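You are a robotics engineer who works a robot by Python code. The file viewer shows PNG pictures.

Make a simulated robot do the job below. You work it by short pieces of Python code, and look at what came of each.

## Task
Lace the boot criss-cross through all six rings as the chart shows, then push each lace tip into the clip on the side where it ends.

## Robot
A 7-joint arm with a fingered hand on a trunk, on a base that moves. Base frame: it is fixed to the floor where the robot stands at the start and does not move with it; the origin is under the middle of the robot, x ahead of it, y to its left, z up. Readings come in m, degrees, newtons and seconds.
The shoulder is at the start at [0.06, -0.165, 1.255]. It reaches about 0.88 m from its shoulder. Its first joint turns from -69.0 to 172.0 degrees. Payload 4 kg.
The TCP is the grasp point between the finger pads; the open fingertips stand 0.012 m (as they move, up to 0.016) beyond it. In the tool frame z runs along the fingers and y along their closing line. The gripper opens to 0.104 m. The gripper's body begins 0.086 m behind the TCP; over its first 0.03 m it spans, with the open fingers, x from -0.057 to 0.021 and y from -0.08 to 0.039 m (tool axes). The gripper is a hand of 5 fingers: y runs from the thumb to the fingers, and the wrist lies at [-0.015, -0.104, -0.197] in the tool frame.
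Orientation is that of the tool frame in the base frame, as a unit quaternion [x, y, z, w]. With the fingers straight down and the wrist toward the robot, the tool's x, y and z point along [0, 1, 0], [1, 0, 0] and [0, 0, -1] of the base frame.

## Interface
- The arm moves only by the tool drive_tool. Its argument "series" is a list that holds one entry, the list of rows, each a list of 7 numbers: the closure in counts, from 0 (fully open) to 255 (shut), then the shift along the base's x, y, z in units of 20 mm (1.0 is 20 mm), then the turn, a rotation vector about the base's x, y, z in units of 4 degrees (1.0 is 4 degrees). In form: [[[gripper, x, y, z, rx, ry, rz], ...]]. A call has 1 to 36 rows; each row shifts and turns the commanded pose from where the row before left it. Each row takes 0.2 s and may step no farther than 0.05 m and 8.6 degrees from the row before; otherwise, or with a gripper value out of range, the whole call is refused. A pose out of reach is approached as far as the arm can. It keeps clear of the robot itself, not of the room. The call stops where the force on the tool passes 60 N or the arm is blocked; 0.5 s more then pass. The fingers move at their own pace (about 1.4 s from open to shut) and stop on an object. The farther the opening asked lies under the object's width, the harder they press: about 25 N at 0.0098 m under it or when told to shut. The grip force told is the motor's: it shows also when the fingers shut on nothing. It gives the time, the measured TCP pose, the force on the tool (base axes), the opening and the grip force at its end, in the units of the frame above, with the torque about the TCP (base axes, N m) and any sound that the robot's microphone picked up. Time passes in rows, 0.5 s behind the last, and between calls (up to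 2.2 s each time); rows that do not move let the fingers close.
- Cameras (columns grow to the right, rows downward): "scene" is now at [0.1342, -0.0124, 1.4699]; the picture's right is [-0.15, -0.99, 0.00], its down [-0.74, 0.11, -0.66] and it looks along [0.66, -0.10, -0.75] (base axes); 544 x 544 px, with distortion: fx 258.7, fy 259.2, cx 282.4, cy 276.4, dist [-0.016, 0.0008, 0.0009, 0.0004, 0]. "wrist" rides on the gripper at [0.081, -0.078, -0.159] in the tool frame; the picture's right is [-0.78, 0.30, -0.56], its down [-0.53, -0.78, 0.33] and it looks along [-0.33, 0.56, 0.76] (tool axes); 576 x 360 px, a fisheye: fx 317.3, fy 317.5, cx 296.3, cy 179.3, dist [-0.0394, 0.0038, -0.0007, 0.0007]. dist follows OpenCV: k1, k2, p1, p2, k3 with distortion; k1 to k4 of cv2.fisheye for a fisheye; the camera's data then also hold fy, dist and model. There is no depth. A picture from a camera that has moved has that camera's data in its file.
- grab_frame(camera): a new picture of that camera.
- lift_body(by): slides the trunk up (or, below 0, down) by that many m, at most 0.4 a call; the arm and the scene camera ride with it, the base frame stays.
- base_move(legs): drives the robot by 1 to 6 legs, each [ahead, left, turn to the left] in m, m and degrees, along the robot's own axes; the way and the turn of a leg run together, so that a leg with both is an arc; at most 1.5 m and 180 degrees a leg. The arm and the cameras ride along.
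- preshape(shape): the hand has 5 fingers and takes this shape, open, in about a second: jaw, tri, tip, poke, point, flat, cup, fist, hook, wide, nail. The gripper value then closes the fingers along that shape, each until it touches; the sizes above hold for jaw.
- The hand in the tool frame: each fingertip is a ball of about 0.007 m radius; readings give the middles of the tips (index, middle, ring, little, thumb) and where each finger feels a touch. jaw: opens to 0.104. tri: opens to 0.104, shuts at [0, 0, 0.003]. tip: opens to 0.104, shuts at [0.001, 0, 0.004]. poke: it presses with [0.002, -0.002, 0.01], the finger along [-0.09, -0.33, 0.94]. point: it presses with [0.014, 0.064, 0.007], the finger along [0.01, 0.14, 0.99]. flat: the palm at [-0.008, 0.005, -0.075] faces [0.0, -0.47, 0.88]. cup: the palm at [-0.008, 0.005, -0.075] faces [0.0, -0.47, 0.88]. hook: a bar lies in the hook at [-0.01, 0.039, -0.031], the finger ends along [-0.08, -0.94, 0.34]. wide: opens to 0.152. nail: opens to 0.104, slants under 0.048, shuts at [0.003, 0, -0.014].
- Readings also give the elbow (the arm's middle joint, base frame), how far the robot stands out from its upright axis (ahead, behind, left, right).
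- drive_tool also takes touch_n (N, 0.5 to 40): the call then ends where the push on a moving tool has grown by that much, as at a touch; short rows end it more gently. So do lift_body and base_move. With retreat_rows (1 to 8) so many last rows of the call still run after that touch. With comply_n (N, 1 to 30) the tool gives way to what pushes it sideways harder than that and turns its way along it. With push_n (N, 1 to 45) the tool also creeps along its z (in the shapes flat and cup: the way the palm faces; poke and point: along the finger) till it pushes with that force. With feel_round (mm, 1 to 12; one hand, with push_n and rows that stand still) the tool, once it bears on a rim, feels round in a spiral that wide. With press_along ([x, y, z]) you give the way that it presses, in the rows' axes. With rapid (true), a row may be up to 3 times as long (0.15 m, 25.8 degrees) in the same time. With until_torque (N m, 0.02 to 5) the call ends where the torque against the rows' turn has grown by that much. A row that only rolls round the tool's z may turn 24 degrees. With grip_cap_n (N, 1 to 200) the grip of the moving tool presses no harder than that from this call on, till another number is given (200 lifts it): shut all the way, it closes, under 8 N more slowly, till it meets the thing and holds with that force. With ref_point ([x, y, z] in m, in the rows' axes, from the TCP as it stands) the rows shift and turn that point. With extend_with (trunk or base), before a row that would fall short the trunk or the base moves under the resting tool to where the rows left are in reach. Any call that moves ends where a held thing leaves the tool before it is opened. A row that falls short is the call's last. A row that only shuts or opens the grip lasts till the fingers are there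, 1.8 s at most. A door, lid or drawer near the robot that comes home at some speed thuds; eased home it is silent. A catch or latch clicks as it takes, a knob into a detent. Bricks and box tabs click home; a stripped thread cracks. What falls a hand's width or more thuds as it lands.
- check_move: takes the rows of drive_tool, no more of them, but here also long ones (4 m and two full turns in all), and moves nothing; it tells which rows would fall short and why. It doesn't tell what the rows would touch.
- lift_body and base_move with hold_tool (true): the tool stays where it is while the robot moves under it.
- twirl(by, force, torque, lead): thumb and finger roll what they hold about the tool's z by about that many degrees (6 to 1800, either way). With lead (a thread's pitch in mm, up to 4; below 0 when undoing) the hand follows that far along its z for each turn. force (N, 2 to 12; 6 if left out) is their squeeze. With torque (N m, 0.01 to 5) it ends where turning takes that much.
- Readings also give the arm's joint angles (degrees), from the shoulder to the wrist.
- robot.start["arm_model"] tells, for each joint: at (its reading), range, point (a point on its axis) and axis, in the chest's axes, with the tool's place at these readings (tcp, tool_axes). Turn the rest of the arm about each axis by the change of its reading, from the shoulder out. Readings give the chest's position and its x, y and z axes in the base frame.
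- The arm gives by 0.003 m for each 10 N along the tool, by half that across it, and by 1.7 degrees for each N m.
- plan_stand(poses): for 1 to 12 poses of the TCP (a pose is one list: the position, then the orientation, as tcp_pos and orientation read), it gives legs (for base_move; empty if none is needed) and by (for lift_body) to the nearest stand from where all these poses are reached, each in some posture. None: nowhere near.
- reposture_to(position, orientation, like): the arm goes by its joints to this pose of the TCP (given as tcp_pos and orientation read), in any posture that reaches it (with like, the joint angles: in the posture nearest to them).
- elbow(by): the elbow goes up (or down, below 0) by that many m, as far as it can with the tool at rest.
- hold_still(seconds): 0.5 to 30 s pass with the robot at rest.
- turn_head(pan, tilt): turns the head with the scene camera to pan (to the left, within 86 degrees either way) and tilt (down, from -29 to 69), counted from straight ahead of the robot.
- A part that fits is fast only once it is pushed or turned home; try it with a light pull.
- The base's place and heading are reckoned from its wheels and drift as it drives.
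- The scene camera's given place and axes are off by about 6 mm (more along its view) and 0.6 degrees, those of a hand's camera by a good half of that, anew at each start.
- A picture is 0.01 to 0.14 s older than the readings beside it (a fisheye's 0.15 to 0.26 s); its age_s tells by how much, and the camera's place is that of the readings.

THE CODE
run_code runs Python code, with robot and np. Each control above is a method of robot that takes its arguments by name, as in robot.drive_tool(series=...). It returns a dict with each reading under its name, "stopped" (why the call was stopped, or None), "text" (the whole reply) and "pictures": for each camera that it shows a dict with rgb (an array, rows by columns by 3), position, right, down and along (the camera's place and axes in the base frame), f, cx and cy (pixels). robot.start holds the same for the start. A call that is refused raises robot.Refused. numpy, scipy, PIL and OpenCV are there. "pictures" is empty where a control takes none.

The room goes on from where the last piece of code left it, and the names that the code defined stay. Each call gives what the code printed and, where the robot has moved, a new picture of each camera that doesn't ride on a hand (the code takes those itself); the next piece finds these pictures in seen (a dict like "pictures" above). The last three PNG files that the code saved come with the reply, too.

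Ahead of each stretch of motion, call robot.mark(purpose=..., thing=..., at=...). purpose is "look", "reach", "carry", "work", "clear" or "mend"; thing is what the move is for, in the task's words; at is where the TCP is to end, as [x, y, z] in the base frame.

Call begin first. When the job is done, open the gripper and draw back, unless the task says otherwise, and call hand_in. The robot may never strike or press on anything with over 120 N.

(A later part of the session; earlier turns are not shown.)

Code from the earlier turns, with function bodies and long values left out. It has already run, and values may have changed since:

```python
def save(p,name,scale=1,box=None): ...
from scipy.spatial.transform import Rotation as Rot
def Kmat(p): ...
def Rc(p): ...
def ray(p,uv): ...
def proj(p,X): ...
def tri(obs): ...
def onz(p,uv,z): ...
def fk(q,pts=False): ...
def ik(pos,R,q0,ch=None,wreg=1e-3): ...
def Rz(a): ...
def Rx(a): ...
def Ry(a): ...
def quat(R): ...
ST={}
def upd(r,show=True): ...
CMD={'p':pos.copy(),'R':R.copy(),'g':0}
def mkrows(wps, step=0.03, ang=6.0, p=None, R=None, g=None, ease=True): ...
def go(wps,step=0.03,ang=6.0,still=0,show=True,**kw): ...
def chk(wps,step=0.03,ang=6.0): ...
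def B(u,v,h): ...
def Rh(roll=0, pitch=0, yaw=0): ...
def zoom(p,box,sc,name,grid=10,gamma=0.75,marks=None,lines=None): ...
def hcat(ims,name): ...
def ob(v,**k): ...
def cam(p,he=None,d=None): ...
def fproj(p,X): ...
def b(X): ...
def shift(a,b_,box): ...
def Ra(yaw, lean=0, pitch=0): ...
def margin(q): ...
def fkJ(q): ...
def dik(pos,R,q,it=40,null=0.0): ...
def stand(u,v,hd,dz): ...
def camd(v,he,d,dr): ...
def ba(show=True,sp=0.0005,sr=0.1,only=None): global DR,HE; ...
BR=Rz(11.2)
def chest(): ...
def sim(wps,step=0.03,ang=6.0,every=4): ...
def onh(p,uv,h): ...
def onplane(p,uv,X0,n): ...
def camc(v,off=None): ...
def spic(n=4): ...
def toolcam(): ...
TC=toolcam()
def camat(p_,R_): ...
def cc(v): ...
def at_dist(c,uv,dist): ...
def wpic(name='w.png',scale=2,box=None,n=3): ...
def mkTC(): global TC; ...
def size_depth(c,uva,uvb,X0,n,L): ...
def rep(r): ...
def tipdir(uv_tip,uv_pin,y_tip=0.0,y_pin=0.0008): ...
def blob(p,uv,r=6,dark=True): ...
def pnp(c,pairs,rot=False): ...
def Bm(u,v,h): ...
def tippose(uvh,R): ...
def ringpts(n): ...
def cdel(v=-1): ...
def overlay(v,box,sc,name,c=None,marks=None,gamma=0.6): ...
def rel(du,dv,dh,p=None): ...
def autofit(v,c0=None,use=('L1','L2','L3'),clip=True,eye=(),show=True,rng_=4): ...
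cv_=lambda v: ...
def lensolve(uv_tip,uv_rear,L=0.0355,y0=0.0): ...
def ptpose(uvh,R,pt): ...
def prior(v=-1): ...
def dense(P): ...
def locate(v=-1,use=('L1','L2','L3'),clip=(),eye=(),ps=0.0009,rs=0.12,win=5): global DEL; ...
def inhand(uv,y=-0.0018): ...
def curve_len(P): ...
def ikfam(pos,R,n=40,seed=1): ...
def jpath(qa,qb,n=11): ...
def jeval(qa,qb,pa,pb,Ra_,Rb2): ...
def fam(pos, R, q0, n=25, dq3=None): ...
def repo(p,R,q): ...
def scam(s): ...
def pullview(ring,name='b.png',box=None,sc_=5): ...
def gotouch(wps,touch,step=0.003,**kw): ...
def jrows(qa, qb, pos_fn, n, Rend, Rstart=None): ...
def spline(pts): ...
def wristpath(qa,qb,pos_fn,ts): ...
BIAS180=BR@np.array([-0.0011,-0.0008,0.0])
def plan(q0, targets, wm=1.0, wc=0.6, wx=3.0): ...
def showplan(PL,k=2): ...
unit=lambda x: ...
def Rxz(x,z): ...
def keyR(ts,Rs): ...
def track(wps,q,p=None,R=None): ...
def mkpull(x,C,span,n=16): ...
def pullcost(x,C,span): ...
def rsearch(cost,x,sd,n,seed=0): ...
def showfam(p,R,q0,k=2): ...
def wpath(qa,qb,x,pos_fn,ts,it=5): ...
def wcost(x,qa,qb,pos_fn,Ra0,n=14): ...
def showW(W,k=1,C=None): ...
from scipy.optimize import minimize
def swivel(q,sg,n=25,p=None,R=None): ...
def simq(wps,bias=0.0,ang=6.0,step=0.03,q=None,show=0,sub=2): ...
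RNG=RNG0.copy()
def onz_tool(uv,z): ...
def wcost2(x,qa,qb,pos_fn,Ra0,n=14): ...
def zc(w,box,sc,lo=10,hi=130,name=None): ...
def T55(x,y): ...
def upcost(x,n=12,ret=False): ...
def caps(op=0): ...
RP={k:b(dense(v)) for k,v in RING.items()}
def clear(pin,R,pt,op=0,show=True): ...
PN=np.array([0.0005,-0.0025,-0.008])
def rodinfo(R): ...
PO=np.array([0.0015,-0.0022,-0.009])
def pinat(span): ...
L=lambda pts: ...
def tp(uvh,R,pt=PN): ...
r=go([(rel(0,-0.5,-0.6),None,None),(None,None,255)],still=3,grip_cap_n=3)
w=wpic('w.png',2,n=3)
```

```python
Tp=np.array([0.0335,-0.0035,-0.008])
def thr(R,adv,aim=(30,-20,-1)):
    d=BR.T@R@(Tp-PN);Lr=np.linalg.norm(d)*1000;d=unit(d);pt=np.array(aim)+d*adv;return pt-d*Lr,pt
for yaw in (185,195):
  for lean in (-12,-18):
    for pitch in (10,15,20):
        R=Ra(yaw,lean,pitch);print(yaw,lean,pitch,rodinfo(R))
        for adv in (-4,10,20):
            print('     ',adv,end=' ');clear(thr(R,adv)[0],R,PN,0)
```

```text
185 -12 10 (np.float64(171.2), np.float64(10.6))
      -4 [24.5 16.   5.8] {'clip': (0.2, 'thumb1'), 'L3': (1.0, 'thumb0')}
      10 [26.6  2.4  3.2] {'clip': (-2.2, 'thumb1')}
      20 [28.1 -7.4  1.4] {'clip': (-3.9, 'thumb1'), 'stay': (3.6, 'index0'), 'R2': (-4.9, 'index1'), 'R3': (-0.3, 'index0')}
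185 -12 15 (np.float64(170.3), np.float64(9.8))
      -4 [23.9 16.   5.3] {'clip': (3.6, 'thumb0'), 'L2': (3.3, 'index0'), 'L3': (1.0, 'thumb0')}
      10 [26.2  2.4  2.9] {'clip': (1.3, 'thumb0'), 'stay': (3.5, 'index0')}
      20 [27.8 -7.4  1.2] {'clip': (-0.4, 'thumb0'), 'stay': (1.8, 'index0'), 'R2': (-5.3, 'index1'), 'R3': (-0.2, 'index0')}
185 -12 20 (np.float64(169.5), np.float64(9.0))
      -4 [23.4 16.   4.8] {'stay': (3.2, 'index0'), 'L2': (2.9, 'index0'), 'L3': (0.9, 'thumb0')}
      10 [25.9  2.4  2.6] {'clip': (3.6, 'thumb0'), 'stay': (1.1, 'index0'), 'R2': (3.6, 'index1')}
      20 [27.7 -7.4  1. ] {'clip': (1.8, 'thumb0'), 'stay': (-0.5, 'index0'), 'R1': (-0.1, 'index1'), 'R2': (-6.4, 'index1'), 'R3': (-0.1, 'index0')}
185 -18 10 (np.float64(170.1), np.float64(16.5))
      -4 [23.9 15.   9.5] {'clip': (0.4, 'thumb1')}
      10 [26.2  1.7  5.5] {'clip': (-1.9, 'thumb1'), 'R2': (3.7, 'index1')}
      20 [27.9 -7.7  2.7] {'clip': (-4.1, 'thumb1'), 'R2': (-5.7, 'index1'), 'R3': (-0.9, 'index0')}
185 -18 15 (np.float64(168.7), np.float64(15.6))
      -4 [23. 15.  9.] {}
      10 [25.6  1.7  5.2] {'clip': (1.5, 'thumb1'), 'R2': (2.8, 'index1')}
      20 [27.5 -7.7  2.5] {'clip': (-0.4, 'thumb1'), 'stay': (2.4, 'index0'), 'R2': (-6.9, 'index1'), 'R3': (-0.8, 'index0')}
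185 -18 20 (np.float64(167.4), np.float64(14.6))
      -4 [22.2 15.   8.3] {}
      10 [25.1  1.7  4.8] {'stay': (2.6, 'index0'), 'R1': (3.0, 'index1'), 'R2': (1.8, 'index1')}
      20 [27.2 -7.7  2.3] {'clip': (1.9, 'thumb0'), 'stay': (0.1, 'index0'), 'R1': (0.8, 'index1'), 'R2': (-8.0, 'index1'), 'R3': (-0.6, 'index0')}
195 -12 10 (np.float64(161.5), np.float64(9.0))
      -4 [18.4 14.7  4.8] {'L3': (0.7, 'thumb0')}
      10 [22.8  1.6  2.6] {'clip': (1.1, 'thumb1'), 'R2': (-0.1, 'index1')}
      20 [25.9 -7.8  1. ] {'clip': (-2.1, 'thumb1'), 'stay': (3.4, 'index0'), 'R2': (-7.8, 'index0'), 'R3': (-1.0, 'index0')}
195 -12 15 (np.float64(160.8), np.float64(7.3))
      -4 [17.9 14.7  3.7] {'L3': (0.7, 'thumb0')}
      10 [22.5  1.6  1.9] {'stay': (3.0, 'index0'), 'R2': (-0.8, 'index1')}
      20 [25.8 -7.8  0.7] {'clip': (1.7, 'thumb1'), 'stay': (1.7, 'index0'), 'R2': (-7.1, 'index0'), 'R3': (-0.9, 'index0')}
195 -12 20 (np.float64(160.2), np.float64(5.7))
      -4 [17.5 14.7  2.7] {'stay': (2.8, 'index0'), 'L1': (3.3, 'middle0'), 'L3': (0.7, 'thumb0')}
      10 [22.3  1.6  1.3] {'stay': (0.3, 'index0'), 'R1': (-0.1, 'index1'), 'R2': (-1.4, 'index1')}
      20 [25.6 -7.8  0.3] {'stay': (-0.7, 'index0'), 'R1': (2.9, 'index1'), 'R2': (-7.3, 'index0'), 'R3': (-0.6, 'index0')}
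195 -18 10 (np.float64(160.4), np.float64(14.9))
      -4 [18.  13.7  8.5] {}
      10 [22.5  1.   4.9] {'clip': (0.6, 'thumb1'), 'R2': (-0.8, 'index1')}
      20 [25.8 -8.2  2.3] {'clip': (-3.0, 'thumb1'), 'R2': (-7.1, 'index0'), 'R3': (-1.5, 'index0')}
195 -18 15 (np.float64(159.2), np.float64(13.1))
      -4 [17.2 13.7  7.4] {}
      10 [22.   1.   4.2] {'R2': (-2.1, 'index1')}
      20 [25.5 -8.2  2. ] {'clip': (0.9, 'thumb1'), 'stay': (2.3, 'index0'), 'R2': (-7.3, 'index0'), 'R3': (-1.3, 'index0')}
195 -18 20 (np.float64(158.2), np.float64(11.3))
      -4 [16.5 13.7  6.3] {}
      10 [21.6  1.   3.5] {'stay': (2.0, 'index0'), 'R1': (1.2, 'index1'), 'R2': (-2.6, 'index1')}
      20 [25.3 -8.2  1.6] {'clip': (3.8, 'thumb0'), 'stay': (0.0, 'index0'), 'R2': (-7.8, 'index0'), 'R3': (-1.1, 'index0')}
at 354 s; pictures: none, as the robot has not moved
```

```python
import itertools
def maxadv(R,aim,marg=0.0):
    lo=-4
    for adv in np.arange(6,26,1.0):
        pin,pt=thr(R,adv,aim);res=clear(pin,R,PN,0,False);m=min(res.items(),key=lambda kv:kv[1][0])
        if m[1][0]<marg: return adv-1,m[0],m[1][1],np.round(thr(R,adv-1,aim)[0],1)
    return 25,None,None,None
res=[]
for yaw in (150,160,170,180,190):
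  for lean in (0,-8,-16):
    for pitch in (0,5,10,15,20):
      for aim in ((29,-20,0),(31.5,-20,0),(30,-20,2.5)):
        R=Ra(yaw,lean,pitch);res.append((maxadv(R,aim),yaw,lean,pitch,aim,rodinfo(R)))
res.sort(key=lambda x:-x[0][0])
for x in res[:40]: print(x[0],x[1:5],[float(v) for v in x[5]])
```

```text
(np.float64(20.0), 'R3', 'thumb0', array([29.4, -7.6,  4. ])) (170, -16, 20, (29, -20, 0)) [-177.9, 17.8]
(np.float64(18.0), 'R2', 'index1', array([28.9, -5.1,  4.3])) (180, -8, 20, (30, -20, 2.5)) [175.6, 6.9]
(np.float64(17.0), 'R2', 'index1', array([27.8, -4.1,  1.9])) (180, -8, 20, (29, -20, 0)) [175.6, 6.9]
(np.float64(16.0), 'R2', 'index1', array([27.3, -3.7,  4.4])) (180, -16, 15, (29, -20, 0)) [174.0, 15.0]
(np.float64(16.0), 'R2', 'index1', array([27.9, -3.7,  6.7])) (180, -16, 20, (30, -20, 2.5)) [172.7, 14.4]
(np.float64(15.0), 'clip', 'thumb0', array([27.8, -2.2,  2.3])) (180, -8, 15, (29, -20, 0)) [176.2, 7.3]
(np.float64(15.0), 'R2', 'index1', array([26.8, -2.7,  4.5])) (180, -16, 20, (29, -20, 0)) [172.7, 14.4]
(np.float64(15.0), 'R2', 'index1', array([29.3, -2.7,  4.5])) (180, -16, 20, (31.5, -20, 0)) [172.7, 14.4]
(np.float64(15.0), 'R2', 'index1', array([25.5, -2.4, -0.9])) (190, 0, 15, (29, -20, 0)) [168.7, -3.0]
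(np.float64(15.0), 'R2', 'index1', array([26.5, -2.4,  1.6])) (190, 0, 15, (30, -20, 2.5)) [168.7, -3.0]
(np.float64(14.0), 'clip', 'thumb1', array([25.2, -1.4, -0.7])) (190, 0, 10, (29, -20, 0)) [168.4, -2.0]
(np.float64(14.0), 'R2', 'index1', array([27.8, -1.4, -1. ])) (190, 0, 15, (31.5, -20, 0)) [168.7, -3.0]
(np.float64(14.0), 'R2', 'index1', array([26.4, -1.4,  1.2])) (190, 0, 20, (30, -20, 2.5)) [169.0, -4.0]
(np.float64(13.0), 'R2', 'index1', array([24.4, -0.6,  1.6])) (190, -8, 15, (29, -20, 0)) [166.6, 4.7]
(np.float64(13.0), 'R2', 'index1', array([25.4, -0.6,  4.1])) (190, -8, 15, (30, -20, 2.5)) [166.6, 4.7]
(np.float64(12.0), 'clip', 'thumb1', array([24.3,  0.4,  2.1])) (190, -8, 10, (29, -20, 0)) [167.1, 5.9]
(np.float64(12.0), 'R2', 'index1', array([26.6,  0.4,  1.7])) (190, -8, 15, (31.5, -20, 0)) [166.6, 4.7]
(np.float64(12.0), 'R2', 'index1', array([24. ,  0.4,  1.3])) (190, -8, 20, (29, -20, 0)) [166.3, 3.5]
(np.float64(12.0), 'R2', 'index1', array([25. ,  0.4,  3.8])) (190, -8, 20, (30, -20, 2.5)) [166.3, 3.5]
(np.float64(12.0), 'R2', 'index1', array([24.5, -0.2,  7. ])) (190, -16, 15, (30, -20, 2.5)) [164.5, 12.4]
(np.float64(11.0), 'R2', 'index1', array([26.3,  1.3,  1.4])) (190, -8, 20, (31.5, -20, 0)) [166.3, 3.5]
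(np.float64(11.0), 'clip', 'thumb1', array([23.7,  0.7,  5.2])) (190, -16, 10, (29, -20, 0)) [165.6, 13.7]
(np.float64(11.0), 'R2', 'index1', array([23.2,  0.7,  4.7])) (190, -16, 15, (29, -20, 0)) [164.5, 12.4]
(np.float64(11.0), 'R2', 'index1', array([25.7,  0.7,  4.7])) (190, -16, 15, (31.5, -20, 0)) [164.5, 12.4]
(np.float64(11.0), 'R2', 'index1', array([23.9,  0.7,  6.7])) (190, -16, 20, (30, -20, 2.5)) [163.5, 11.0]
(np.float64(10.0), 'clip', 'thumb0', array([29.7,  2.8,  2.8])) (180, -8, 20, (31.5, -20, 0)) [175.6, 6.9]
(np.float64(10.0), 'clip', 'thumb1', array([24.9,  2.3,  4.8])) (190, -8, 10, (30, -20, 2.5)) [167.1, 5.9]
(np.float64(10.0), 'R2', 'index1', array([22.6,  1.7,  4.4])) (190, -16, 20, (29, -20, 0)) [163.5, 11.0]
(np.float64(9.0), 'clip', 'thumb0', array([27.6,  3.1,  8.7])) (180, -16, 15, (30, -20, 2.5)) [174.0, 15.0]
(np.float64(9.0), 'clip', 'thumb1', array([25.2,  3.5,  1.7])) (190, 0, 10, (30, -20, 2.5)) [168.4, -2.0]
(np.float64(9.0), 'R2', 'index1', array([24.8,  2.6,  4.6])) (190, -16, 20, (31.5, -20, 0)) [163.5, 11.0]
(np.float64(8.0), 'clip', 'thumb1', array([24. ,  3.5,  8.4])) (190, -16, 10, (30, -20, 2.5)) [165.6, 13.7]
(np.float64(5.0), 'clip', 'thumb1', array([42.3,  4.7,  0. ])) (150, 0, 0, (29, -20, 0)) [-151.7, -0.0]
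(np.float64(5.0), 'clip', 'thumb1', array([44.8,  4.7,  0. ])) (150, 0, 0, (31.5, -20, 0)) [-151.7, -0.0]
(np.float64(5.0), 'clip', 'thumb1', array([43.3,  4.7,  2.5])) (150, 0, 0, (30, -20, 2.5)) [-151.7, -0.0]
(np.float64(5.0), 'clip', 'thumb1', array([42.2,  4.7,  1.2])) (150, 0, 5, (29, -20, 0)) [-151.8, 2.4]
(np.float64(5.0), 'clip', 'thumb1', array([44.7,  4.7,  1.2])) (150, 0, 5, (31.5, -20, 0)) [-151.8, 2.4]
(np.float64(5.0), 'clip', 'thumb1', array([43.2,  4.7,  3.7])) (150, 0, 5, (30, -20, 2.5)) [-151.8, 2.4]
(np.float64(5.0), 'clip', 'thumb1', array([42.1,  4.7,  2.3])) (150, 0, 10, (29, -20, 0)) [-152.1, 4.7]
(np.float64(5.0), 'clip', 'thumb1', array([44.6,  4.7,  2.3])) (150, 0, 10, (31.5, -20, 0)) [-152.1, 4.7]
at 354 s; pictures: none, as the robot has not moved
```

```python
def mclr(x,adv,show=False):
    R=Ra(*x[:3]);pin,pt=thr(R,adv,(x[3],-20,x[4]));res=clear(pin,R,PN,0,show);vals=np.array([v[0] for k,v in res.items()])
    return vals,pin,pt,R
def _clr_exact(pin,R,pt,op=0):
    Rb=BR.T@R;C=caps(op);P=np.array([np.array(pin)+Rb@(p-np.array(pt)*1000) for _,p,_ in C]);r=np.array([x[2] for x in C])
    def box(lo,hi):
        d=np.maximum(np.array(lo)-P,P-np.array(hi));return np.linalg.norm(np.maximum(d,0),axis=1)+np.minimum(d.max(1),0)-r
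    D=[box((60.5,-24.5,22),(97,24.5,41)).min(),np.minimum(box((-62,7,-30),(45,28,-5.7)),box((-62,-28,-30),(45,-7,-5.7))).min(),(np.maximum(np.hypot((P[:,0]-128)/1.35,P[:,1])-36,P[:,2]-66)-r).min()]
    for k,v in RP.items(): D.append((np.linalg.norm(P[:,None]-v[None],axis=2).min(1)-r-1.1).min())
    return np.array(D)
def costT(x,adv):
    R=Ra(*x[:3]);pin,pt=thr(R,adv,(x[3],-20,x[4]));D=_clr_exact(pin,R,PN)
    d=unit(pt-pin);h28=x[4]+d[2]/abs(d[1])*8
    return np.log(np.exp(-2*D).sum())/2+3*max(0,abs(x[3]-30)-1.5)**2+3*max(0,x[4]-2.3)**2+3*max(0,-3.3-h28)**2
for adv in (15,17,19):
  for x0 in ([170,-16,20,29,0],[180,-8,17,29,2],[165,-20,25,29,1]):
    o_=minimize(costT,x0,args=(adv,),method='Nelder-Mead',options=dict(maxfev=500,xatol=0.1,fatol=0.01,initial_simplex=np.array(x0)+np.vstack([np.zeros(5),np.diag([5,5,4,1,1])])))
    print(adv,np.round(o_.x,1),round(o_.fun,2),rodinfo(Ra(*o_.x[:3])),end=' ');mclr(o_.x,adv,True)
```

```text
15 [150.3 -25.1  29.6  29.1   2.5] -5.35 (np.float64(-168.9), np.float64(35.2)) [31.9 -5.6 12.8] {}
15 [150.  -24.6  29.5  28.9   2.4] -5.34 (np.float64(-168.2), np.float64(35.0)) [31.9 -5.6 12.8] {}
15 [151.2 -25.9  28.8  29.1   2.5] -5.35 (np.float64(-169.6), np.float64(35.3)) [31.8 -5.5 12.9] {}
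17 [159.5 -26.1  24.8  28.5   2.4] -3.67 (np.float64(-175.0), np.float64(31.2)) [29.7 -6.4 10.7] {'R3': (3.8, 'thumb0')}
17 [149.9 -24.8  29.8  29.4   2.5] -3.62 (np.float64(-168.4), np.float64(35.2)) [32.  -7.2 11.7] {'R3': (3.8, 'thumb0')}
17 [159.7 -25.6  24.7  28.5   2.4] -3.67 (np.float64(-174.8), np.float64(30.8)) [29.7 -6.3 10.6] {'R3': (3.9, 'thumb0')}
19 [165.5 -16.7  23.5  28.5   2.4] -2.17 (np.float64(-175.2), np.float64(20.3)) [29.6 -6.9  7.3] {'clip': (3.4, 'thumb0'), 'stay': (3.1, 'index0'), 'R2': (3.4, 'index0'), 'R3': (2.4, 'thumb0')}
19 [165.5 -16.7  23.5  28.5   2.4] -2.17 (np.float64(-175.1), np.float64(20.3)) [29.6 -6.9  7.3] {'clip': (3.4, 'thumb0'), 'stay': (3.1, 'index0'), 'R2': (3.5, 'index0'), 'R3': (2.4, 'thumb0')}
19 [165.5 -16.8  23.5  28.5   2.4] -2.17 (np.float64(-175.2), np.float64(20.4)) [29.6 -6.9  7.3] {'clip': (3.4, 'thumb0'), 'stay': (3.1, 'index0'), 'R2': (3.4, 'index0'), 'R3': (2.4, 'thumb0')}
at 354 s; pictures: none, as the robot has not moved
```

```python
def Rrod(head,tilt,roll,rl=0):
    # rod heading (deg from -v toward +u), tilt down; roll: fingers point toward ankle; rl: lean of hand relative to rod (+: fingers toward the point)
    x=np.array([np.sin(np.radians(head))*np.cos(np.radians(tilt)),-np.cos(np.radians(head))*np.cos(np.radians(tilt)),-np.sin(np.radians(tilt))])
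    z=unit(np.array([0,0,-1.])-x*(-x[2]));y=np.cross(z,x);M=np.c_[x,y,z]
    sg=np.sign((np.cross(x,z))[0]) if abs(np.cross(x,z)[0])>1e-6 else 1
    M=Rot.from_rotvec(x*np.radians(roll)*sg).as_matrix()@M
    M=Rot.from_rotvec(M[:,1]*np.radians(rl)).as_matrix()@M
    return BR@M
print(BR.T@Rrod(0,0,10,-10)); print(BR.T@Ra(180,-10,10))
print('outer 1')
for head in (0,-10):
  for roll in (0,5,10,15):
    for rl in (-10,-25):
        R=Rrod(head,0,roll,rl);print(head,roll,rl,end=' ');clear((29.5,-28,-3.7),R,PO,12)
print('outer 2')
for head in (0,-10):
  for roll in (0,10,18):
    for rl in (0,-12,12):
        R=Rrod(head,28,roll,rl);print(head,roll,rl,end=' ');clear((29.5,-29.5,-4.6),R,PO,12)
```

```text
[[ 0.0302 -0.9848  0.171 ]
 [-0.9848  0.      0.1736]
 [-0.171  -0.1736 -0.9698]]
[[ 0.0302 -0.9848  0.171 ]
 [-0.9848  0.      0.1736]
 [-0.171  -0.1736 -0.9698]]
outer 1
0 0 -10 [ 29.5 -28.   -3.7] {'clip': (-2.5, 'thumb1'), 'stay': (-0.4, 'index0'), 'R2': (2.4, 'index0'), 'R3': (2.8, 'thumb0')}
0 0 -25 [ 29.5 -28.   -3.7] {'stay': (-0.6, 'index0'), 'R2': (3.9, 'index0')}
0 5 -10 [ 29.5 -28.   -3.7] {'clip': (-2.5, 'thumb1'), 'stay': (-1.6, 'index0'), 'R2': (2.1, 'middle0'), 'R3': (2.6, 'thumb0')}
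0 5 -25 [ 29.5 -28.   -3.7] {'clip': (3.0, 'thumb1'), 'stay': (-1.7, 'index0'), 'R2': (3.9, 'index0'), 'R3': (3.9, 'thumb0')}
0 10 -10 [ 29.5 -28.   -3.7] {'clip': (-2.5, 'thumb1'), 'stay': (-2.8, 'index0'), 'R2': (-0.5, 'middle0'), 'R3': (2.4, 'thumb0')}
0 10 -25 [ 29.5 -28.   -3.7] {'clip': (2.6, 'thumb1'), 'stay': (-2.7, 'index0'), 'R2': (2.7, 'middle0'), 'R3': (3.7, 'thumb0')}
0 15 -10 [ 29.5 -28.   -3.7] {'clip': (-1.5, 'thumb1'), 'stay': (-3.9, 'index0'), 'R2': (-3.0, 'middle0'), 'R3': (2.3, 'thumb0')}
0 15 -25 [ 29.5 -28.   -3.7] {'clip': (2.1, 'thumb0'), 'stay': (-3.5, 'index0'), 'R2': (0.7, 'middle0'), 'R3': (3.6, 'thumb0')}
-10 0 -10 [ 29.5 -28.   -3.7] {'clip': (3.3, 'thumb1'), 'stay': (-0.7, 'index0'), 'R2': (-2.3, 'index1')}
-10 0 -25 [ 29.5 -28.   -3.7] {'stay': (-1.3, 'index0'), 'R2': (-0.2, 'index0')}
-10 5 -10 [ 29.5 -28.   -3.7] {'clip': (2.8, 'thumb1'), 'stay': (-2.0, 'index0'), 'R2': (-2.7, 'index1')}
-10 5 -25 [ 29.5 -28.   -3.7] {'stay': (-2.6, 'index0'), 'R2': (-0.2, 'index0')}
-10 10 -10 [ 29.5 -28.   -3.7] {'clip': (2.6, 'thumb1'), 'stay': (-3.3, 'index0'), 'R1': (3.0, 'index1'), 'R2': (-2.7, 'index1'), 'R3': (3.9, 'thumb0')}
-10 10 -25 [ 29.5 -28.   -3.7] {'stay': (-3.9, 'index0'), 'R2': (-0.2, 'index0')}
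-10 15 -10 [ 29.5 -28.   -3.7] {'clip': (3.0, 'thumb1'), 'stay': (-5.4, 'index0'), 'R1': (-0.6, 'index1'), 'R2': (-2.8, 'index1'), 'R3': (3.7, 'thumb0')}
-10 15 -25 [ 29.5 -28.   -3.7] {'stay': (-6.4, 'index0'), 'R2': (-2.0, 'middle0')}
outer 2
0 0 0 [ 29.5 -29.5  -4.6] {'stay': (-0.4, 'index0')}
0 0 -12 [ 29.5 -29.5  -4.6] {'stay': (-0.4, 'index0')}
0 0 12 [ 29.5 -29.5  -4.6] {'clip': (1.8, 'thumb1'), 'stay': (-0.5, 'index0')}
0 10 0 [ 29.5 -29.5  -4.6] {'stay': (-2.9, 'index0'), 'R2': (2.5, 'middle0')}
0 10 -12 [ 29.5 -29.5  -4.6] {'stay': (-2.6, 'index0')}
0 10 12 [ 29.5 -29.5  -4.6] {'clip': (3.7, 'thumb1'), 'stay': (-3.1, 'index0'), 'R2': (0.1, 'middle0')}
0 18 0 [ 29.5 -29.5  -4.6] {'stay': (-5.0, 'index0'), 'R2': (-1.5, 'middle0')}
0 18 -12 [ 29.5 -29.5  -4.6] {'stay': (-3.9, 'index0'), 'R2': (2.0, 'middle0')}
0 18 12 [ 29.5 -29.5  -4.6] {'stay': (-6.5, 'index0'), 'R1': (3.4, 'index1'), 'R2': (-3.8, 'middle0')}
-10 0 0 [ 29.5 -29.5  -4.6] {'stay': (-1.9, 'index0'), 'R2': (1.6, 'index0')}
-10 0 -12 [ 29.5 -29.5  -4.6] {'stay': (-2.3, 'index0'), 'R2': (2.6, 'index0')}
-10 0 12 [ 29.5 -29.5  -4.6] {'stay': (-1.6, 'index0'), 'R2': (0.2, 'index1')}
-10 10 0 [ 29.5 -29.5  -4.6] {'stay': (-4.6, 'index0'), 'R2': (-0.7, 'index1')}
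-10 10 -12 [ 29.5 -29.5  -4.6] {'stay': (-5.5, 'index0'), 'R2': (0.6, 'index0')}
-10 10 12 [ 29.5 -29.5  -4.6] {'stay': (-4.1, 'index0'), 'R1': (2.7, 'index1'), 'R2': (-2.8, 'index1')}
-10 18 0 [ 29.5 -29.5  -4.6] {'stay': (-8.2, 'index0'), 'R1': (-0.8, 'index1'), 'R2': (-3.3, 'middle0')}
-10 18 -12 [ 29.5 -29.5  -4.6] {'stay': (-9.2, 'index0'), 'R1': (3.4, 'index1'), 'R2': (-2.5, 'middle0')}
-10 18 12 [ 29.5 -29.5  -4.6] {'stay': (-7.2, 'index0'), 'R1': (-4.0, 'index1'), 'R2': (-5.2, 'index1')}
at 354 s; pictures: none, as the robot has not moved
```

```python
o,Rb_=chest()
q180=np.array([85,50,-112,70,-70,92,7.])
for nm,pin,R in (('entry',(24,15,12),Ra(185,-18,17)),('deep',(29.6,-7,7),Ra(165,-17,23)),('outer',(29.5,-28,-3.7),Ra(180,-24,2))):
    print(nm);showfam(Bm(*pin)-R@PN,R,q180,3)
print(RNG)
```

```text
entry
   [ 100   43 -144   69  -44   70   -9] 3 elb [-179.  -55.  418.]
   [  90   49 -123   69  -60   78   -3] 24 elb [-200.  -78.  380.]
   [  78   53 -101   69  -72   86    1] 29 elb [-218.  -89.  340.]
   [ 65  53 -79  69 -84  94   2] 21 elb [-232.  -89.  299.]
   [ 52  49 -56  69 -97 103   2] 12 elb [-242.  -78.  257.]
   [  43   43  -35   69 -111  113    0] 2 elb [-248.  -53.  213.]
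deep
   [  98   52 -141   71  -39   62   -3] 6 elb [-215.  -91.  408.]
   [  88   57 -120   71  -54   68    4] 27 elb [-237. -108.  373.]
   [ 74  60 -98  71 -66  75   8] 40 elb [-254. -115.  337.]
   [ 60  59 -75  71 -76  82  11] 33 elb [-267. -114.  300.]
   [ 47  56 -52  71 -88  90  12] 25 elb [-277. -104.  260.]
   [  37   49  -31   71 -101  100   11] 15 elb [-282.  -80.  216.]
   [  31   39  -11   71 -117  111    7] 4 elb [-279.  -41.  173.]
outer
   [  80   31 -146   25  -26  101  -27] 1 elb [-144.    4.  325.]
   [  77   34 -124   25  -45  103  -23] 12 elb [-154.   -7.  313.]
   [  72   36 -101   25  -64  107  -21] 8 elb [-162.  -13.  298.]
   [ 67  36 -79  25 -83 111 -19] 4 elb [-169.  -13.  281.]
[[ -66.  170.]
 [ -23.  147.]
 [-147.  147.]
 [   2.  144.]
 [-164.  164.]
 [-115.  115.]
 [-172.  172.]]
at 354 s; pictures: none, as the robot has not moved
```

```python
o,Rb_=chest()
Rend=Ra(192,-16,15);pend=Bm(-5,75,45)
pL=rel(0,0,16)
qa=dik(Rb_.T@(pL-o),Rb_.T@CMD['R'],ST['q'].copy(),30)[0];print(np.round(qa))
pf=spline([pL,Bm(-42,312,-140),Bm(-58,270,-30),Bm(-45,180,52),pend])
F=fam(pend,Rend,q180);F.sort(key=lambda q:q[2])
best=[]
for q3 in (-110,-90):
    qb=min(F,key=lambda q:abs(q[2]-q3));print(np.round(qb))
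    o_=minimize(wcost2,np.array([-7,4,5,3,-8,9,16,9,-3,10,18,10.]),args=(qa,qb,pf,CMD['R']),method='BFGS',options=dict(maxiter=25,eps=0.05))
    print(o_.fun,np.round(o_.x));best.append((o_.fun,qb,o_.x))
    W=wpath(qa,qb,o_.x,pf,np.linspace(0,1,33)[1:]);showW(W,3,Bm(0,20,0))
    q,em,Q=simq([(pL,None,None)]+[(p,R,None) for p,R,_,_ in W],ang=8.5,step=0.045);print('sim end',np.round(q),em,'maxdq',np.abs(np.diff(Q,axis=0)).max(0).round(),len(Q))
```

```text
[ 26.  25. -74.  84.  -6. -57.  78.]
[  88.   52. -110.   84.  -72.   87.   11.]
17.425817997600394 [-7.  6.  4.  4. -8. 10. 13.  9. -3.  8. 15. 10.]
2 [ -35  315 -163] [ 29  35 -80  95 -10 -42  73] x [-0.36  0.93  0.02] z [ 0.15  0.08 -0.99] cam [-160  352  -17] wr [-155  249   14] span 0.338
5 [ -46  309 -126] [ 35  44 -86 101 -14 -28  68] x [-0.63  0.78 -0.03] z [ 0.23  0.15 -0.96] cam [-192  301    4] wr [-159  204   35] span 0.319
8 [-53 299 -89] [ 42  51 -91 104 -18 -12  64] x [-0.82  0.56 -0.11] z [ 0.29  0.23 -0.93] cam [-204  245   22] wr [-148  161   59] span 0.297
11 [-57 283 -53] [ 50  56 -96 104 -22   5  59] x [-0.93  0.3  -0.22] z [ 0.32  0.32 -0.89] cam [-198  187   41] wr [-126  122   86] span 0.274
14 [-58 262 -18] [ 58  60 -99 103 -27  22  54] x [-0.94  0.01 -0.35] z [ 0.32  0.39 -0.86] cam [-177  130   63] wr [-95  89 119] span 0.250
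17 [-56 236  14] [  67   61 -101  101  -33   39   50] x [-0.85 -0.26 -0.45] z [ 0.31  0.43 -0.85] cam [-143   79   90] wr [-62  65 158] span 0.224
20 [-51 206  39] [  74   61 -103   98  -39   54   44] x [-0.69 -0.52 -0.51] z [ 0.29  0.44 -0.85] cam [-102   36  121] wr [-29  50 198] span 0.197
23 [-43 173  54] [  80   60 -104   94  -47   66   38] x [-0.46 -0.73 -0.5 ] z [ 0.27  0.42 -0.86] cam [-58   4 151] wr [ -2  45 233] span 0.167
26 [-30 137  56] [  85   58 -106   91  -56   75   29] x [-0.19 -0.88 -0.43] z [ 0.26  0.38 -0.89] cam [-14 -17 175] wr [ 20  46 255] span 0.133
29 [-16 100  51] [  87   54 -108   87  -65   83   18] x [ 0.09 -0.95 -0.31] z [ 0.23  0.32 -0.92] cam [ 30 -28 191] wr [ 39  52 262] span 0.096
sim end [  91.   51. -114.   84.  -70.   85.   10.] 1.0806607950600153e-09 maxdq [4. 4. 3. 4. 3. 6. 4.] 33
[ 74.  53. -88.  84. -82.  96.  13.]
17.736291930603354 [-8.  9.  6.  3. -8. 13. 14.  8. -2. 10. 15. 11.]
2 [ -35  315 -163] [ 28  36 -78  95 -10 -40  73] x [-0.36  0.93  0.04] z [ 0.15  0.1  -0.98] cam [-160  348  -16] wr [-155  244   13] span 0.338
5 [ -46  309 -126] [ 32  44 -83 100 -14 -24  68] x [-0.63  0.77  0.01] z [ 0.22  0.2  -0.95] cam [-191  294    4] wr [-158  196   31] span 0.319
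8 [-53 299 -89] [ 37  51 -86 102 -18  -7  63] x [-0.83  0.55 -0.08] z [ 0.28  0.29 -0.92] cam [-202  237   20] wr [-146  152   52] span 0.297
11 [-57 283 -53] [ 43  56 -88 102 -23  11  59] x [-0.94  0.3  -0.2 ] z [ 0.3   0.37 -0.88] cam [-196  179   36] wr [-122  113   77] span 0.274
14 [-58 262 -18] [ 50  59 -89 100 -29  28  55] x [-0.94  0.02 -0.33] z [ 0.3   0.44 -0.84] cam [-173  123   56] wr [-90  81 109] span 0.250
17 [-56 236  14] [ 56  61 -88  98 -36  45  51] x [-0.86 -0.26 -0.45] z [ 0.29  0.48 -0.83] cam [-139   73   83] wr [-55  57 149] span 0.224
20 [-51 206  39] [ 62  61 -87  95 -44  60  46] x [-0.69 -0.51 -0.51] z [ 0.26  0.48 -0.83] cam [-97  32 115] wr [-23  44 191] span 0.197
23 [-43 173  54] [ 67  60 -87  93 -53  73  40] x [-0.45 -0.73 -0.51] z [ 0.25  0.45 -0.86] cam [-53   1 147] wr [  4  41 229] span 0.167
26 [-30 137  56] [ 71  58 -87  90 -63  83  31] x [-0.18 -0.88 -0.44] z [ 0.25  0.39 -0.89] cam [-10 -18 173] wr [ 23  45 253] span 0.133
29 [-16 100  51] [ 73  55 -87  87 -74  91  21] x [ 0.1  -0.94 -0.31] z [ 0.22  0.33 -0.92] cam [ 32 -28 190] wr [ 40  52 262] span 0.096
sim end [  82.   53. -101.   84.  -76.   91.   12.] 7.597594178440026e-10 maxdq [3. 4. 1. 4. 3. 6. 4.] 33
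at 354 s; pictures: none, as the robot has not moved
```

```python
_,qb,xb=best[0]
W=wpath(qa,qb,xb,pf,np.linspace(0,1,33)[1:])
robot.mark(purpose='carry',thing='lace tip to the top right ring',at=pend.tolist())
r=go([(pL,None,None,0.008)]+[(p,R,None) for p,R,_,_ in W[:4]],ang=8.5,step=0.045);rep(r)
w=wpic('w.png',2,n=3)
zoom(w,(220,180,350,280),8,'z.png')
```

```text
t 356.1 stop None p [0.6313, 0.2464, 0.8363] F [-0.2, -0.5, -0.1] w 0.0 g 2.7 q [28.8, 38.7, -79.1, 97.3, -10.2, -36.5, 68.1] elb [0.4414, -0.1333, 1.1401]
  err mm [ 1.2 -0.6 -0. ] deg [ 0.05 -0.06  0.61]
    moment: [-0.01, -0.02, 0.03]
    width: 0.0
    grasp_force: 2.7
    fingertips: [[0.004, 0.0044, -0.0132], [-0.0079, -0.0042, -0.0529], [-0.0248, -0.0064, -0.06], [-0.0373, -0.007, -0.0664], [0.0017, -0.0102, -0.015]]
    touch: [[-0.0004, -0.0009, -0.0085], -, -, -, [0.0008, -0.0043, -0.0085]]
WV 133 given-cmd [ 0.5 -1.  -0.1]
at 356 s; pictures: scene, w.png, z.png
```

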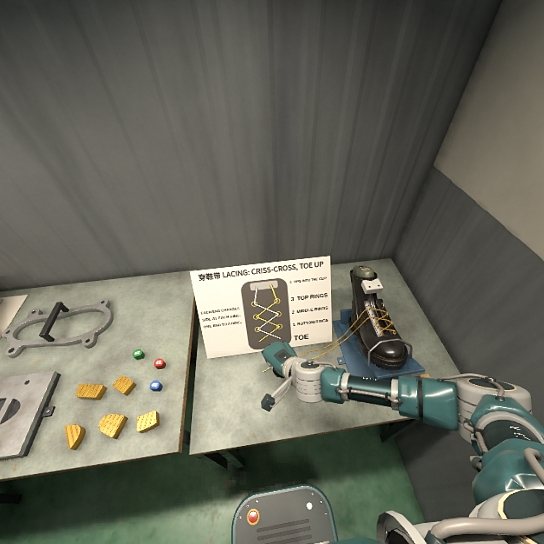

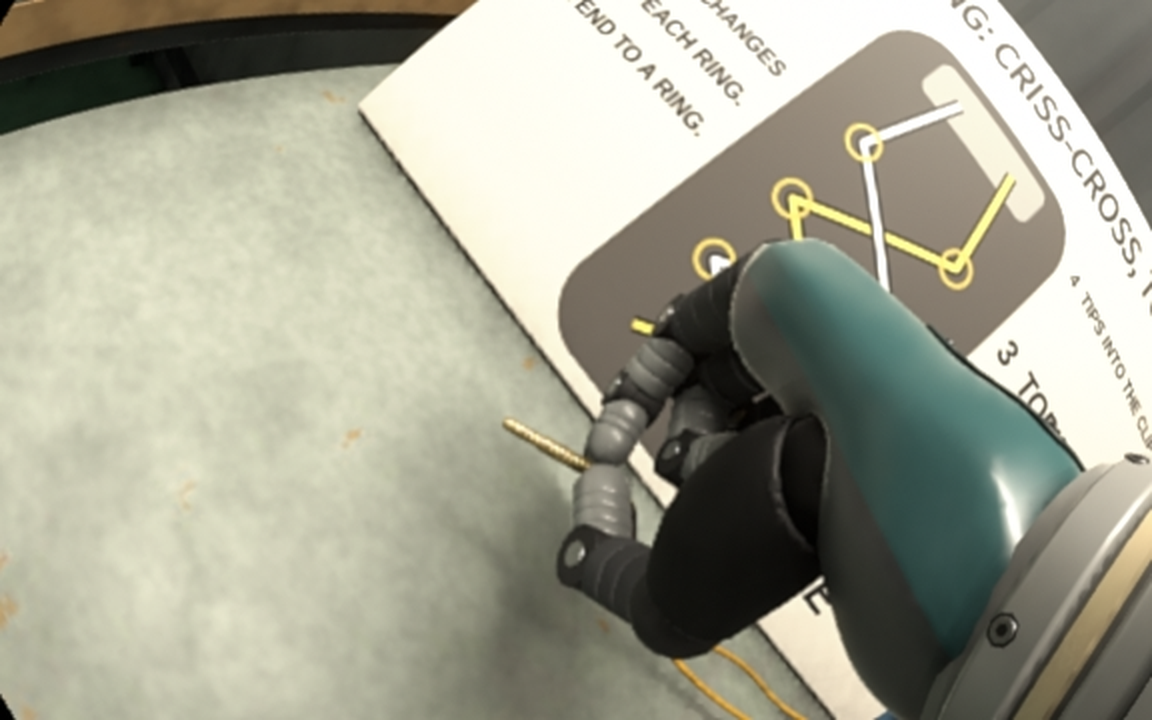

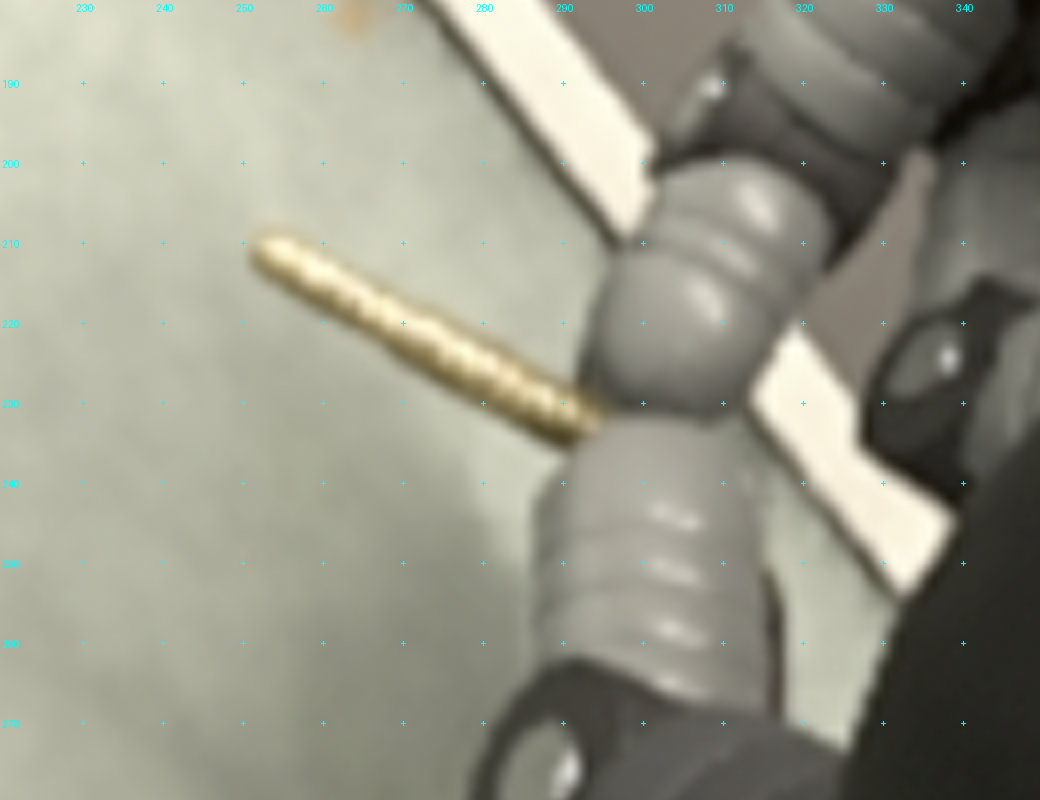

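```python
wp=[(p,R,None) for p,R,_,_ in W[4:]]
q,em,Q=simq(wp,ang=8.5,step=0.045);print(np.round(q),em,np.abs(np.diff(Q,axis=0)).max(0).round())
chk(wp,0.045,8.5)
r=go(wp,ang=8.5,step=0.045,still=1);rep(r)
BIAS=BIAS180
w=wpic('w.png',2,n=4)
s=spic(8);zoom(s,(290,260,430,400),7,'s.png',grid=20)
```

```text
[  91.   51. -115.   84.  -69.   85.   10.] 1.0785799818766593e-09 [4. 3. 3. 2. 3. 6. 4.]
28 every row is in reach
fingertips at the last pose, as now bent (base frame): [[0.706, 0.01, 1.044], [0.703, 0.012, 1.086], [0.696, 0.025, 1.097], [0.691, 0.034, 1.105], [0.718, 0.017, 1.05]]
t 363.0 stop None p [0.7091, 0.0203, 1.0325] F [0.7, 0.1, 0.0] w 0.0 g 3.6 q [91.9, 51.8, -114.4, 85.9, -69.7, 85.6, 10.6] elb [0.5416, -0.176, 1.3746]
  err mm [-0.6  0.6  0.9] deg [ 0.08 -0.19  0.59]
    moment: [0.02, 0.0, -0.05]
    width: 0.0
    grasp_force: 3.6
    fingertips: [[0.004, 0.0044, -0.0132], [-0.0079, -0.0042, -0.0529], [-0.0248, -0.0064, -0.06], [-0.0373, -0.007, -0.0664], [0.0017, -0.0102, -0.015]]
    touch: [[0.0001, -0.0007, -0.0077], -, -, -, [0.0011, -0.0051, -0.0086]]
WV 134 given-cmd [1.8 2.3 2.2]
at 363 s; pictures: scene, w.png, s.png
```

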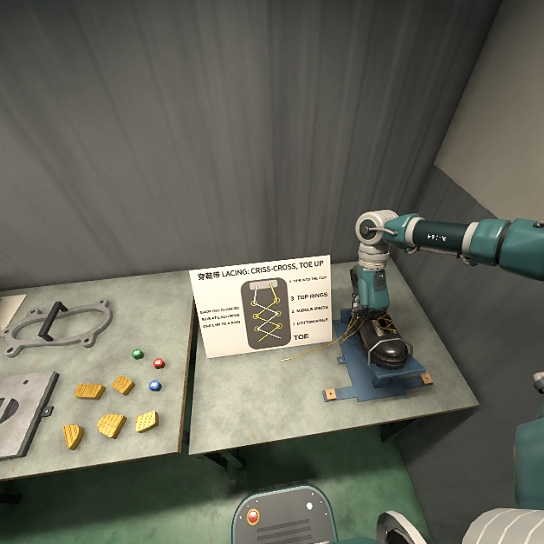

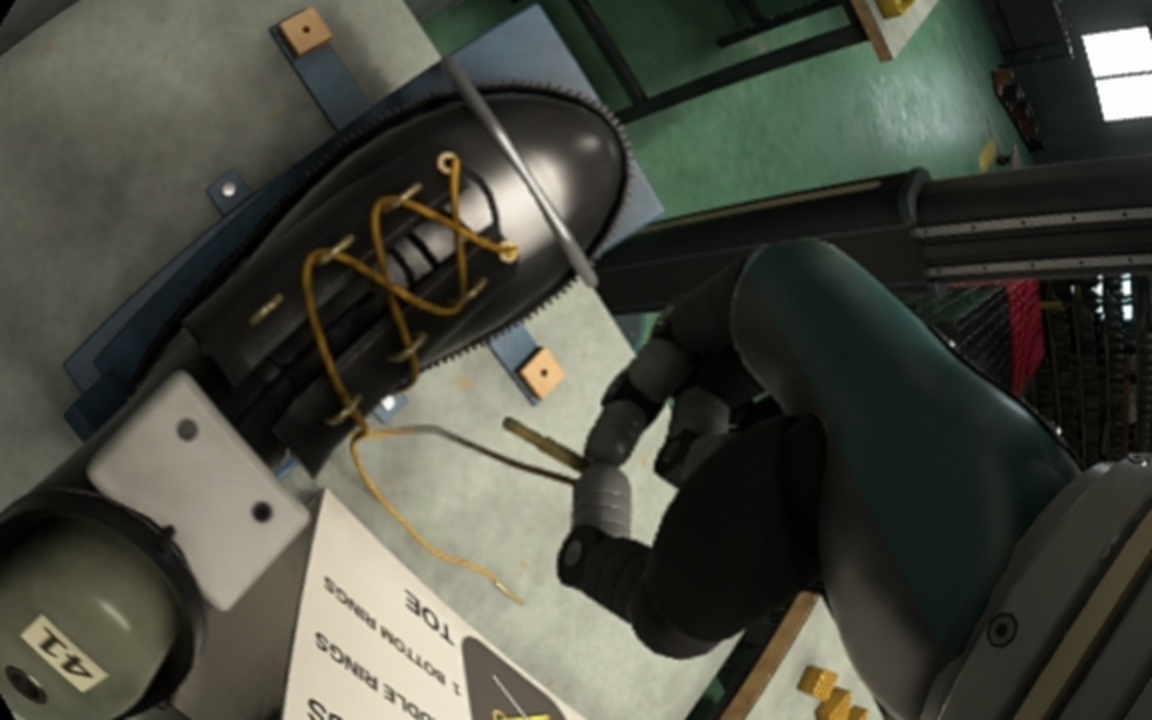

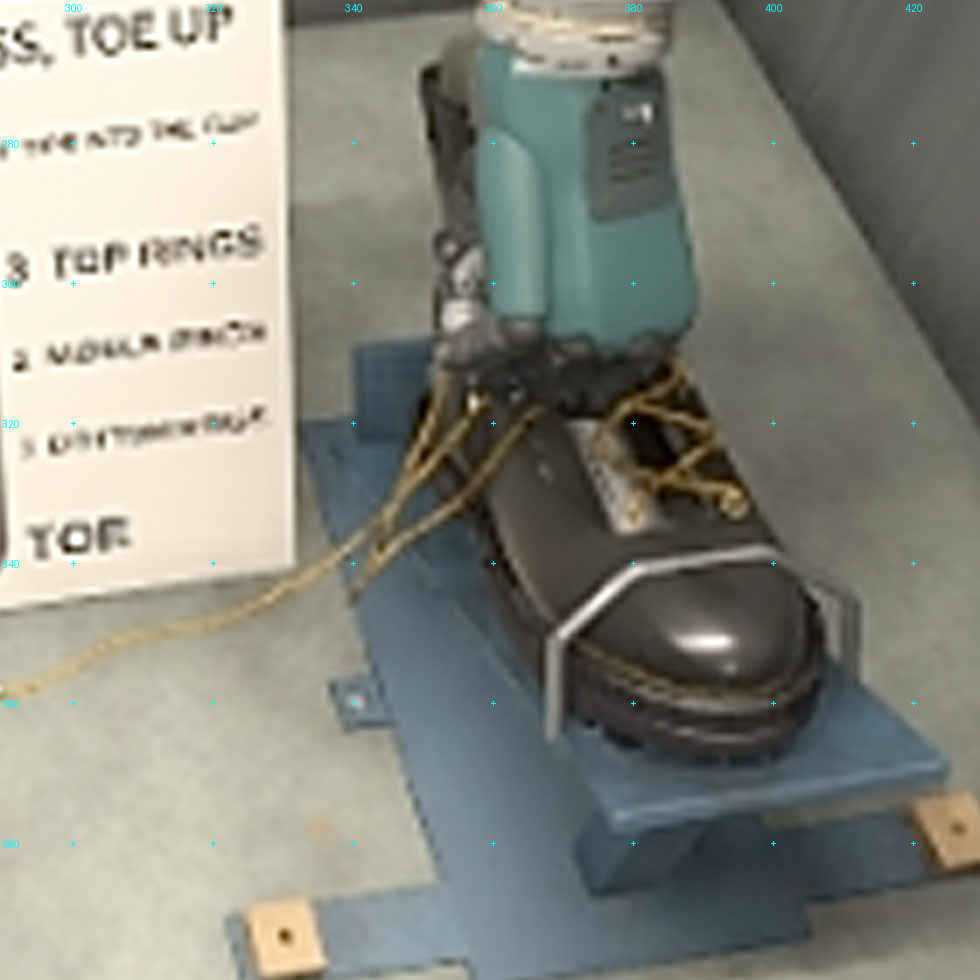

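```python
c=locate(-1,use=('R1','R2','R3','L3'),clip=('CL','CR'))
overlay(-1,(60,60,320,280),4,'z.png',c=c)
zc(w,(230,190,320,260),10,name='z2.png')
```

```text
DEL [0.5 1.7 4.1] vs prior [-0.2  0.2  1.8] rms 1.29 NP [-6.3 70.4 62.8]
at 363 s; pictures: z.png, z2.png
```

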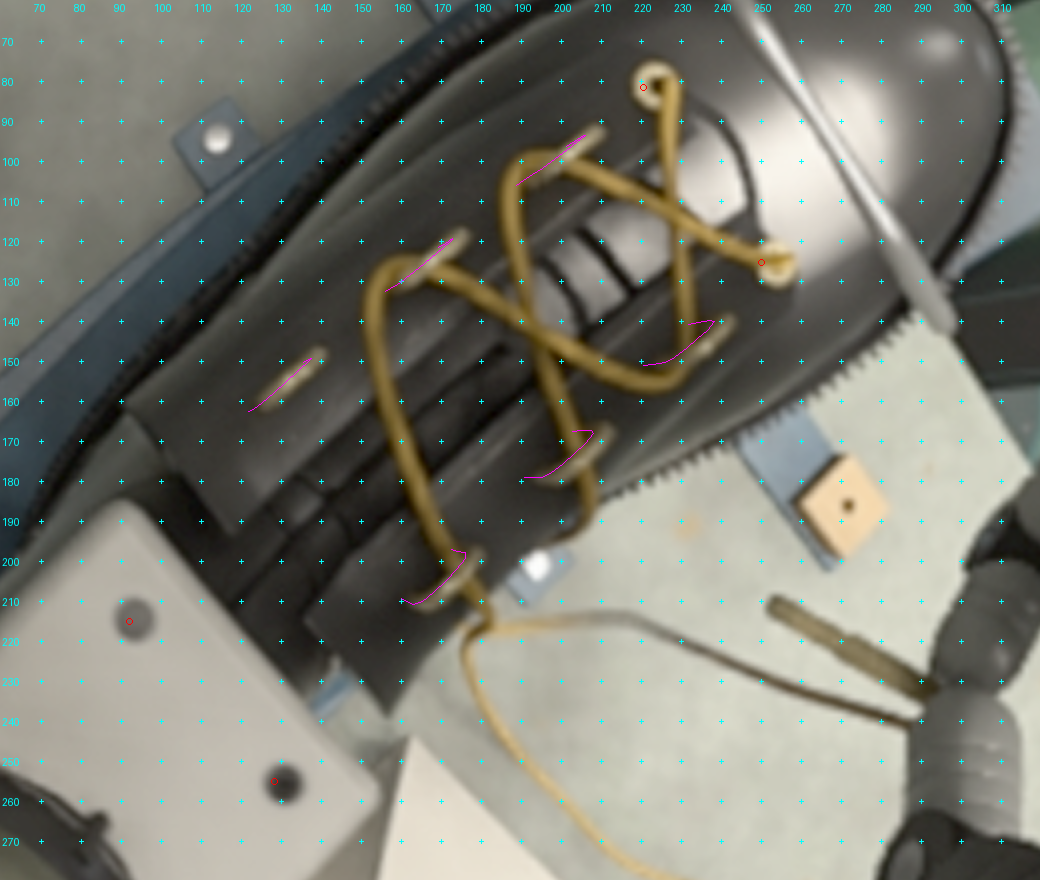

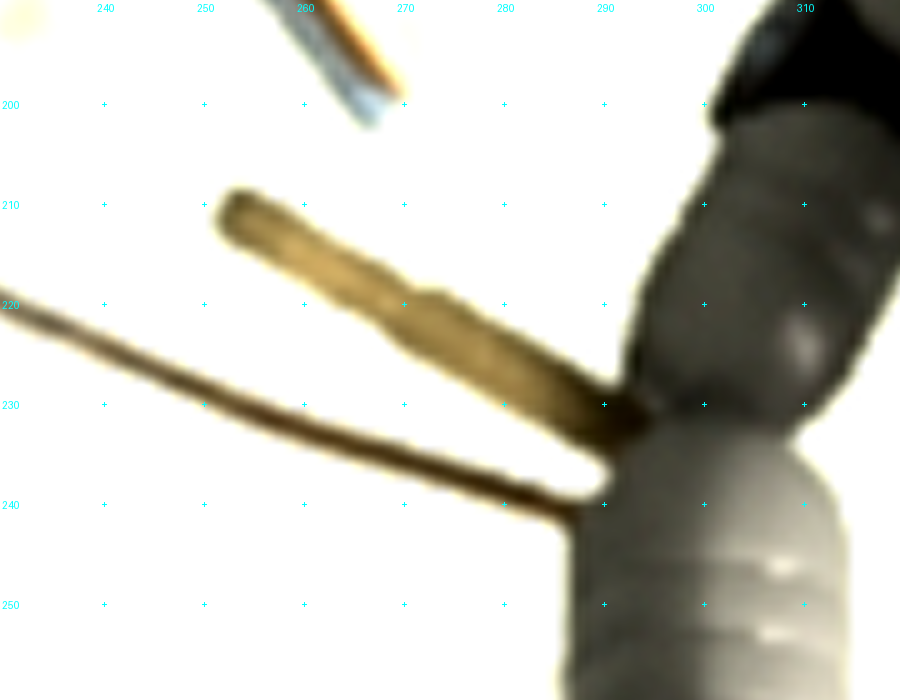

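```python
c=locate(-1,use=(),clip=(),eye=[('EL',(253.5,125.3)),('ER',(223.3,80.7)),('CL',(130.4,255.5)),('CR',(93.1,214.5))])
overlay(-1,(80,60,280,270),5,'z.png',c=c)
for z in (-0.005,-0.0066,-0.008): onz_tool((251.5,210.5),z)
```

```text
DEL [0.9 1.2 1.5] vs prior [ 0.2 -0.3 -0.7] rms 0.30 NP [-5.8 69.8 60.2]
tool [33.1 -1.3 -5. ]
tool [33.6 -2.1 -6.6]
tool [34.  -2.7 -8. ]
at 363 s; pictures: z.png
```

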